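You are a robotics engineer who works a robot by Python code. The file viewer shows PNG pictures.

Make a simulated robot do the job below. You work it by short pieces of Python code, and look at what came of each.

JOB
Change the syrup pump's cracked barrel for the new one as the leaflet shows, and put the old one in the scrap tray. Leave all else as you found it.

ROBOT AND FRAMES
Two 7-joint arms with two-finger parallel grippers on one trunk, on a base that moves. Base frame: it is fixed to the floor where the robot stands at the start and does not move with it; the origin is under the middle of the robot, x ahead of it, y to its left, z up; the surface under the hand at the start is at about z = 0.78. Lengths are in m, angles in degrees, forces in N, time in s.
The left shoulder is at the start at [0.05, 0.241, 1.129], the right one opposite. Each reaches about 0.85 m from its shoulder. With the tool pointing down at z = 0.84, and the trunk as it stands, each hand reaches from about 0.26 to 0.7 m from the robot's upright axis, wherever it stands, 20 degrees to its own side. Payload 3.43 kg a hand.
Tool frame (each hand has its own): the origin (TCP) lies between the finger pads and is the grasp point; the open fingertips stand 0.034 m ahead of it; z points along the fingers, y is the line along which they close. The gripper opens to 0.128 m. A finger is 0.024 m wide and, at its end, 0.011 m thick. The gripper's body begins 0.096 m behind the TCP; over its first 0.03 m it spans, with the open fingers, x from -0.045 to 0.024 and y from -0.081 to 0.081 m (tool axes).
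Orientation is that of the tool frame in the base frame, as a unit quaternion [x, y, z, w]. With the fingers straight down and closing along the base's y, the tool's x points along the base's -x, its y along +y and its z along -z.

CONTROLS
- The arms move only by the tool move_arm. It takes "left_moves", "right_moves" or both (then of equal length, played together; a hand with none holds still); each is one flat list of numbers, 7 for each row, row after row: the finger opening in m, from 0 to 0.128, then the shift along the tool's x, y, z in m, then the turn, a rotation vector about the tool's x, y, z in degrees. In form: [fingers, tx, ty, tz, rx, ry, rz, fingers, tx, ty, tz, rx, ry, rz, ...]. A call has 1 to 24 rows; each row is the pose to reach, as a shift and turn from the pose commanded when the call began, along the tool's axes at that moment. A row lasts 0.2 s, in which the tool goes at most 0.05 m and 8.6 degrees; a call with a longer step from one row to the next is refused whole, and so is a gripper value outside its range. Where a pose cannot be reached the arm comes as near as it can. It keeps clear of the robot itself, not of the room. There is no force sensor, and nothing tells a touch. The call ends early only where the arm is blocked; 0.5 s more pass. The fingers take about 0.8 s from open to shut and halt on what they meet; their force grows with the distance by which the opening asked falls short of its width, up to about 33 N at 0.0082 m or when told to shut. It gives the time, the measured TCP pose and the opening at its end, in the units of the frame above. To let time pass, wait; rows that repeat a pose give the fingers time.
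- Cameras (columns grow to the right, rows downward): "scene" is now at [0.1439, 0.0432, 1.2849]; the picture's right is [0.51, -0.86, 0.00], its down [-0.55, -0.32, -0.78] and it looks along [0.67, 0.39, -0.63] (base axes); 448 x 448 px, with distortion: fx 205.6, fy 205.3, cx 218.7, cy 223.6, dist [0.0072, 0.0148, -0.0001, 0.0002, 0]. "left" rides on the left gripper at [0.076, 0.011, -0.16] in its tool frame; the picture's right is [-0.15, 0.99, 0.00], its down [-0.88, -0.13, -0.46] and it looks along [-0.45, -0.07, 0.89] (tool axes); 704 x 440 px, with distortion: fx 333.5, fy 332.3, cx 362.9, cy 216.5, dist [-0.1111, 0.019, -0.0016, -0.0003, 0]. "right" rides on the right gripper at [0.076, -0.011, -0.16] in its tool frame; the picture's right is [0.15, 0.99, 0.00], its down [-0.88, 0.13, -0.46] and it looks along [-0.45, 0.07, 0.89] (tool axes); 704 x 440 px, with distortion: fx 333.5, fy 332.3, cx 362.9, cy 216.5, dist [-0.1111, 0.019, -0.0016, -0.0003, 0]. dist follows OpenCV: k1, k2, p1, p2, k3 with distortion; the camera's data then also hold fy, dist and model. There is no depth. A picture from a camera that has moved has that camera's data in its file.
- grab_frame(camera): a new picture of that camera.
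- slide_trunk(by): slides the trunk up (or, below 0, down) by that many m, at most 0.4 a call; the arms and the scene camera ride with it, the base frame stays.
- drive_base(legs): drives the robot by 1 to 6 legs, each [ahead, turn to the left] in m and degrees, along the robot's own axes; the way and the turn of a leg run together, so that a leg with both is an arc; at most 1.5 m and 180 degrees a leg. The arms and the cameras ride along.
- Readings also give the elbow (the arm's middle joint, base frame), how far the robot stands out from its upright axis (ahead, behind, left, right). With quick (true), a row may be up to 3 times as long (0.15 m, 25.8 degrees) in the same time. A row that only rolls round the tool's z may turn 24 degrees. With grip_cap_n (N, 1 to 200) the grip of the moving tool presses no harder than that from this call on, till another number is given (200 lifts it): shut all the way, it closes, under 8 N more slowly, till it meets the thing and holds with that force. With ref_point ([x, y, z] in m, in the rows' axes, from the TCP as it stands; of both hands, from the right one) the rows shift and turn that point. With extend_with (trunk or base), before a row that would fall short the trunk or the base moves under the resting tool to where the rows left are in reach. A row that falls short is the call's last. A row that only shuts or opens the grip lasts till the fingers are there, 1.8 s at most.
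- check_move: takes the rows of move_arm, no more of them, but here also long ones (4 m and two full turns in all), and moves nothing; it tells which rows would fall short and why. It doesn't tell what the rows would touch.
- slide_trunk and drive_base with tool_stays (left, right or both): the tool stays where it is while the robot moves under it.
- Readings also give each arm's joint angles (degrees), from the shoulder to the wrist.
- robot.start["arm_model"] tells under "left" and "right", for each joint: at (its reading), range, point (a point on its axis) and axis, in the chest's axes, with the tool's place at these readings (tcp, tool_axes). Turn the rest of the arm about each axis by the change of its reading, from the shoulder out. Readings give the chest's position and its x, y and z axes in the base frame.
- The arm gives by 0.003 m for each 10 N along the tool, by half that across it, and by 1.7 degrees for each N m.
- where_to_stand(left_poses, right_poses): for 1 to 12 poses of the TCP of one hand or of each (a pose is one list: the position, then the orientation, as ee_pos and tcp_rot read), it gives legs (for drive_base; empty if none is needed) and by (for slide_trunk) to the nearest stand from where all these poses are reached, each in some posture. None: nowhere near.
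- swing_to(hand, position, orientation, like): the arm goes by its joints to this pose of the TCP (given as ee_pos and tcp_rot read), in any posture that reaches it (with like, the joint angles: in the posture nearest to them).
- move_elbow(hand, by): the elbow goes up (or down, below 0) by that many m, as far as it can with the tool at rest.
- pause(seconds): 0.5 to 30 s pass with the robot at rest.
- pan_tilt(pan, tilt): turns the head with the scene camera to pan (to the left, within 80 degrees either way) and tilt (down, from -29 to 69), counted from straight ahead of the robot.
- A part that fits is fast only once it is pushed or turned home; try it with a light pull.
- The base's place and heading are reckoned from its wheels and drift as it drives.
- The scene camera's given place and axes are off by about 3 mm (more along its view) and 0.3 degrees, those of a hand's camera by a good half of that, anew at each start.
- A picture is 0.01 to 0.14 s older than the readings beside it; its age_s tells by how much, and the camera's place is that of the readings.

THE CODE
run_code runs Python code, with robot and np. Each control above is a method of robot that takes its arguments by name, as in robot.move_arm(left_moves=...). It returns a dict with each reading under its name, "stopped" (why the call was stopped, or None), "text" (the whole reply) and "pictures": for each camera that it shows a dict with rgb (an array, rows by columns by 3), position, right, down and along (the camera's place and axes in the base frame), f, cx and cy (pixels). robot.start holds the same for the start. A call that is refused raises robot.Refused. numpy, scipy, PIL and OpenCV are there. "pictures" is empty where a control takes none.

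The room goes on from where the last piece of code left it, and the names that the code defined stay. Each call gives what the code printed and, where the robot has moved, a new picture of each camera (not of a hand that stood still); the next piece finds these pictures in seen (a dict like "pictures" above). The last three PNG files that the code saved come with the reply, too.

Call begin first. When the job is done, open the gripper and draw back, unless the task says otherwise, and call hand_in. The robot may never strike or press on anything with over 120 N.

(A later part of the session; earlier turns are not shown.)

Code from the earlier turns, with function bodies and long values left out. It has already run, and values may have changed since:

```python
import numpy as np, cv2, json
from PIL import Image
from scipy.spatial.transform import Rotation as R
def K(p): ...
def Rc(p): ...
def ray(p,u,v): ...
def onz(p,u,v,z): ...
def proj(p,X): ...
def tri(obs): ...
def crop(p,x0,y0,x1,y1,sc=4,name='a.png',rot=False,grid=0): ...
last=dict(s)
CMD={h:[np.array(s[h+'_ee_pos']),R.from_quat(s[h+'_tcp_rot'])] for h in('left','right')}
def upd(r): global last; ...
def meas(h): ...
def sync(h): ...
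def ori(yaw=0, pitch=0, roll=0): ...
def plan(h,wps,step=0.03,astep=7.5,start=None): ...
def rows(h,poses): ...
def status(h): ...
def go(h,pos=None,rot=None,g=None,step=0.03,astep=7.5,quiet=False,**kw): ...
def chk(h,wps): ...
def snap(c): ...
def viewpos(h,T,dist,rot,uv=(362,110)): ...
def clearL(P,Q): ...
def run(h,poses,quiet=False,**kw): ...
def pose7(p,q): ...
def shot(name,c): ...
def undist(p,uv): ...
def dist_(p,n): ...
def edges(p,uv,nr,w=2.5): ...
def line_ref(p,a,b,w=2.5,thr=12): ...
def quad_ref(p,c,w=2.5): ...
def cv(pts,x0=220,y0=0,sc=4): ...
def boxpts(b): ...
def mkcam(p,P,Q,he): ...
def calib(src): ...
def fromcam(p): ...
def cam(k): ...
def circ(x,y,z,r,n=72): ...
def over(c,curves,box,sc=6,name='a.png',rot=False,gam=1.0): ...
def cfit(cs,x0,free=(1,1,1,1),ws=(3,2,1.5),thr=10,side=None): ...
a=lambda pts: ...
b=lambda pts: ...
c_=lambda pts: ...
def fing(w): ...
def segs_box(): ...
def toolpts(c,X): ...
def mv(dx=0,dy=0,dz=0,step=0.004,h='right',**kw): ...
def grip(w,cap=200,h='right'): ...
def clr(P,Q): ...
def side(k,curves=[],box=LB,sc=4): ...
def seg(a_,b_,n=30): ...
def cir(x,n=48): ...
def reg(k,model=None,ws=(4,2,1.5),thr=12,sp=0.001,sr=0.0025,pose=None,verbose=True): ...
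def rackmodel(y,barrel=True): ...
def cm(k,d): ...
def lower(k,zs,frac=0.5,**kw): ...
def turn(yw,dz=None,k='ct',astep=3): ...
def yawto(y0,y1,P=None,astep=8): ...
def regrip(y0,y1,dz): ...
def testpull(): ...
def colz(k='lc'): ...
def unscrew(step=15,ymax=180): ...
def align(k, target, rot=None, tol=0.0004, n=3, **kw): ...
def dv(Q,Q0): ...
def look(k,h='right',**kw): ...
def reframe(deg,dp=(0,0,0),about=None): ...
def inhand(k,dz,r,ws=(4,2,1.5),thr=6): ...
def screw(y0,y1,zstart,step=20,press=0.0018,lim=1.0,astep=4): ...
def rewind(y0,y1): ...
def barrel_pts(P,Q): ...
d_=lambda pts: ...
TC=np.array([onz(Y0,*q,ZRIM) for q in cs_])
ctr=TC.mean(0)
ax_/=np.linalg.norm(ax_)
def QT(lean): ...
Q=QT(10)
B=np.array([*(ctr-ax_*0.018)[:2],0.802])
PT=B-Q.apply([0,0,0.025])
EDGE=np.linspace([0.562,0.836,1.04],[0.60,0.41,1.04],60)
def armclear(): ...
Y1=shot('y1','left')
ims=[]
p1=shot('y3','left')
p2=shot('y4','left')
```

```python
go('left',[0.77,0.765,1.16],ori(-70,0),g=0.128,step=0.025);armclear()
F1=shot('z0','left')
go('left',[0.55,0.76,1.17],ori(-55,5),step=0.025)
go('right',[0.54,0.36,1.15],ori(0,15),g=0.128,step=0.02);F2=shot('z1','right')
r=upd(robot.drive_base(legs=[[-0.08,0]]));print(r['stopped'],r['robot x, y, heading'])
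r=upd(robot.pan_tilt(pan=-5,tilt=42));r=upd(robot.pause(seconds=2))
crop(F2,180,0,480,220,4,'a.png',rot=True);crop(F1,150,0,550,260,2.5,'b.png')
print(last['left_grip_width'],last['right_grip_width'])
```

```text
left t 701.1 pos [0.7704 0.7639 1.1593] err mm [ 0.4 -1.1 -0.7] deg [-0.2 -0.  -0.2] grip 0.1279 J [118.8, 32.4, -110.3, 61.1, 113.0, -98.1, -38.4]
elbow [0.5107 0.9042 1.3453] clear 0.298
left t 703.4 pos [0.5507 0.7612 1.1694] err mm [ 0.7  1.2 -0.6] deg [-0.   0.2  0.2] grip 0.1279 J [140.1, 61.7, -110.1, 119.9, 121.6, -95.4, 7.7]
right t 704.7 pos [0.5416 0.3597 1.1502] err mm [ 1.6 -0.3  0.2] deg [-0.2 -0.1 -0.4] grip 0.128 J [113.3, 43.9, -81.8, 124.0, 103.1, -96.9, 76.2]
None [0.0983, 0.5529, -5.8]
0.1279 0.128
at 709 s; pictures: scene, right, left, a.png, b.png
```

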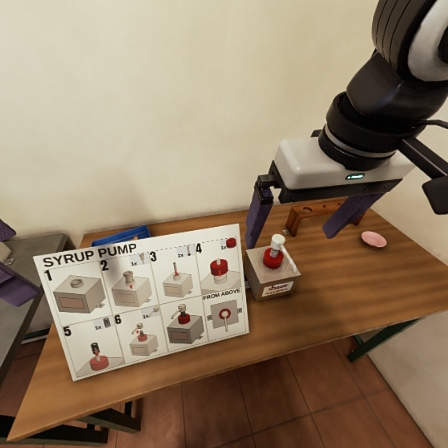

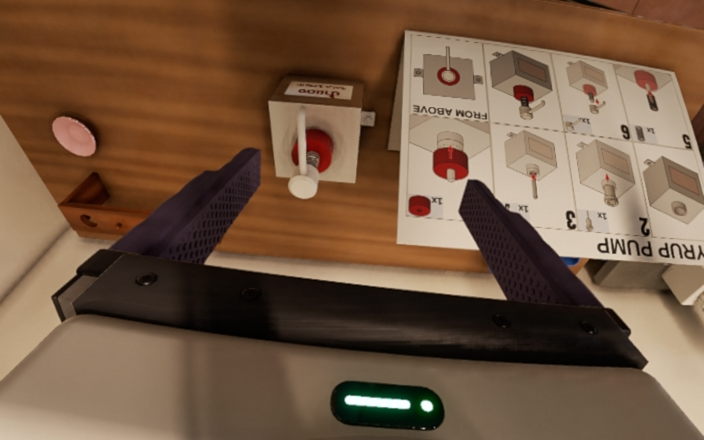

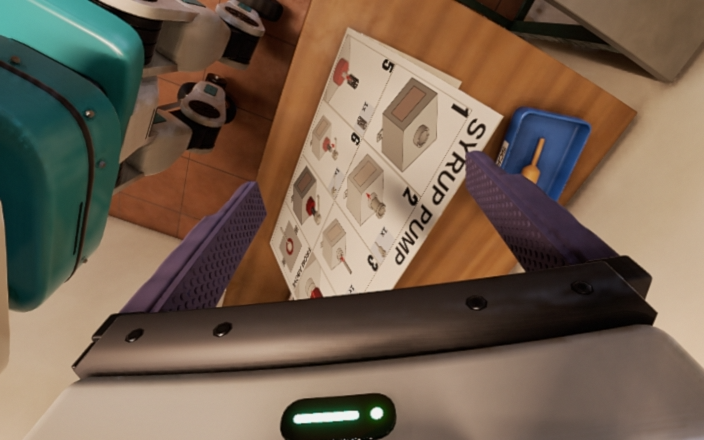

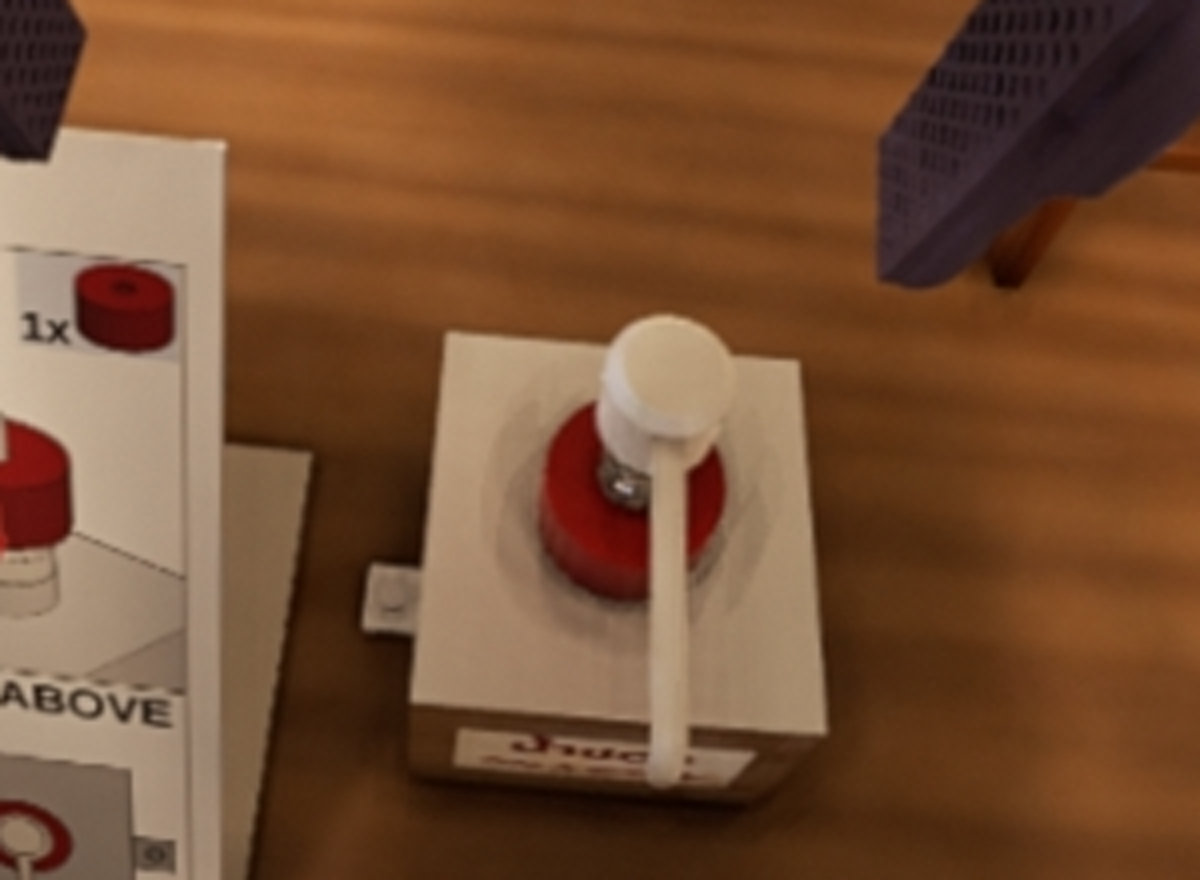

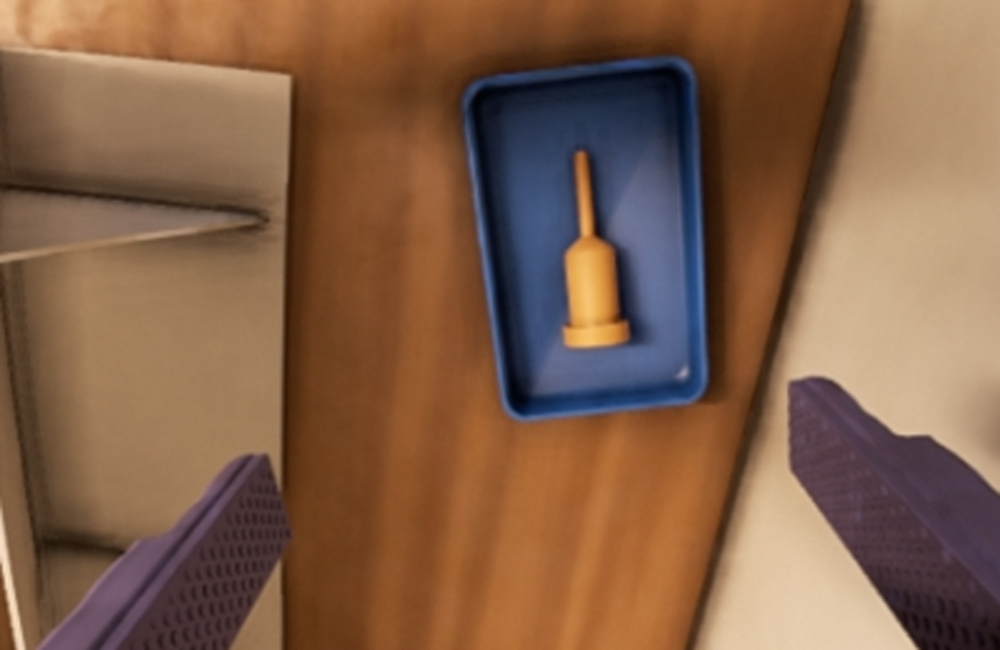

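Request:
hand_in()

```text
Handed in.
```

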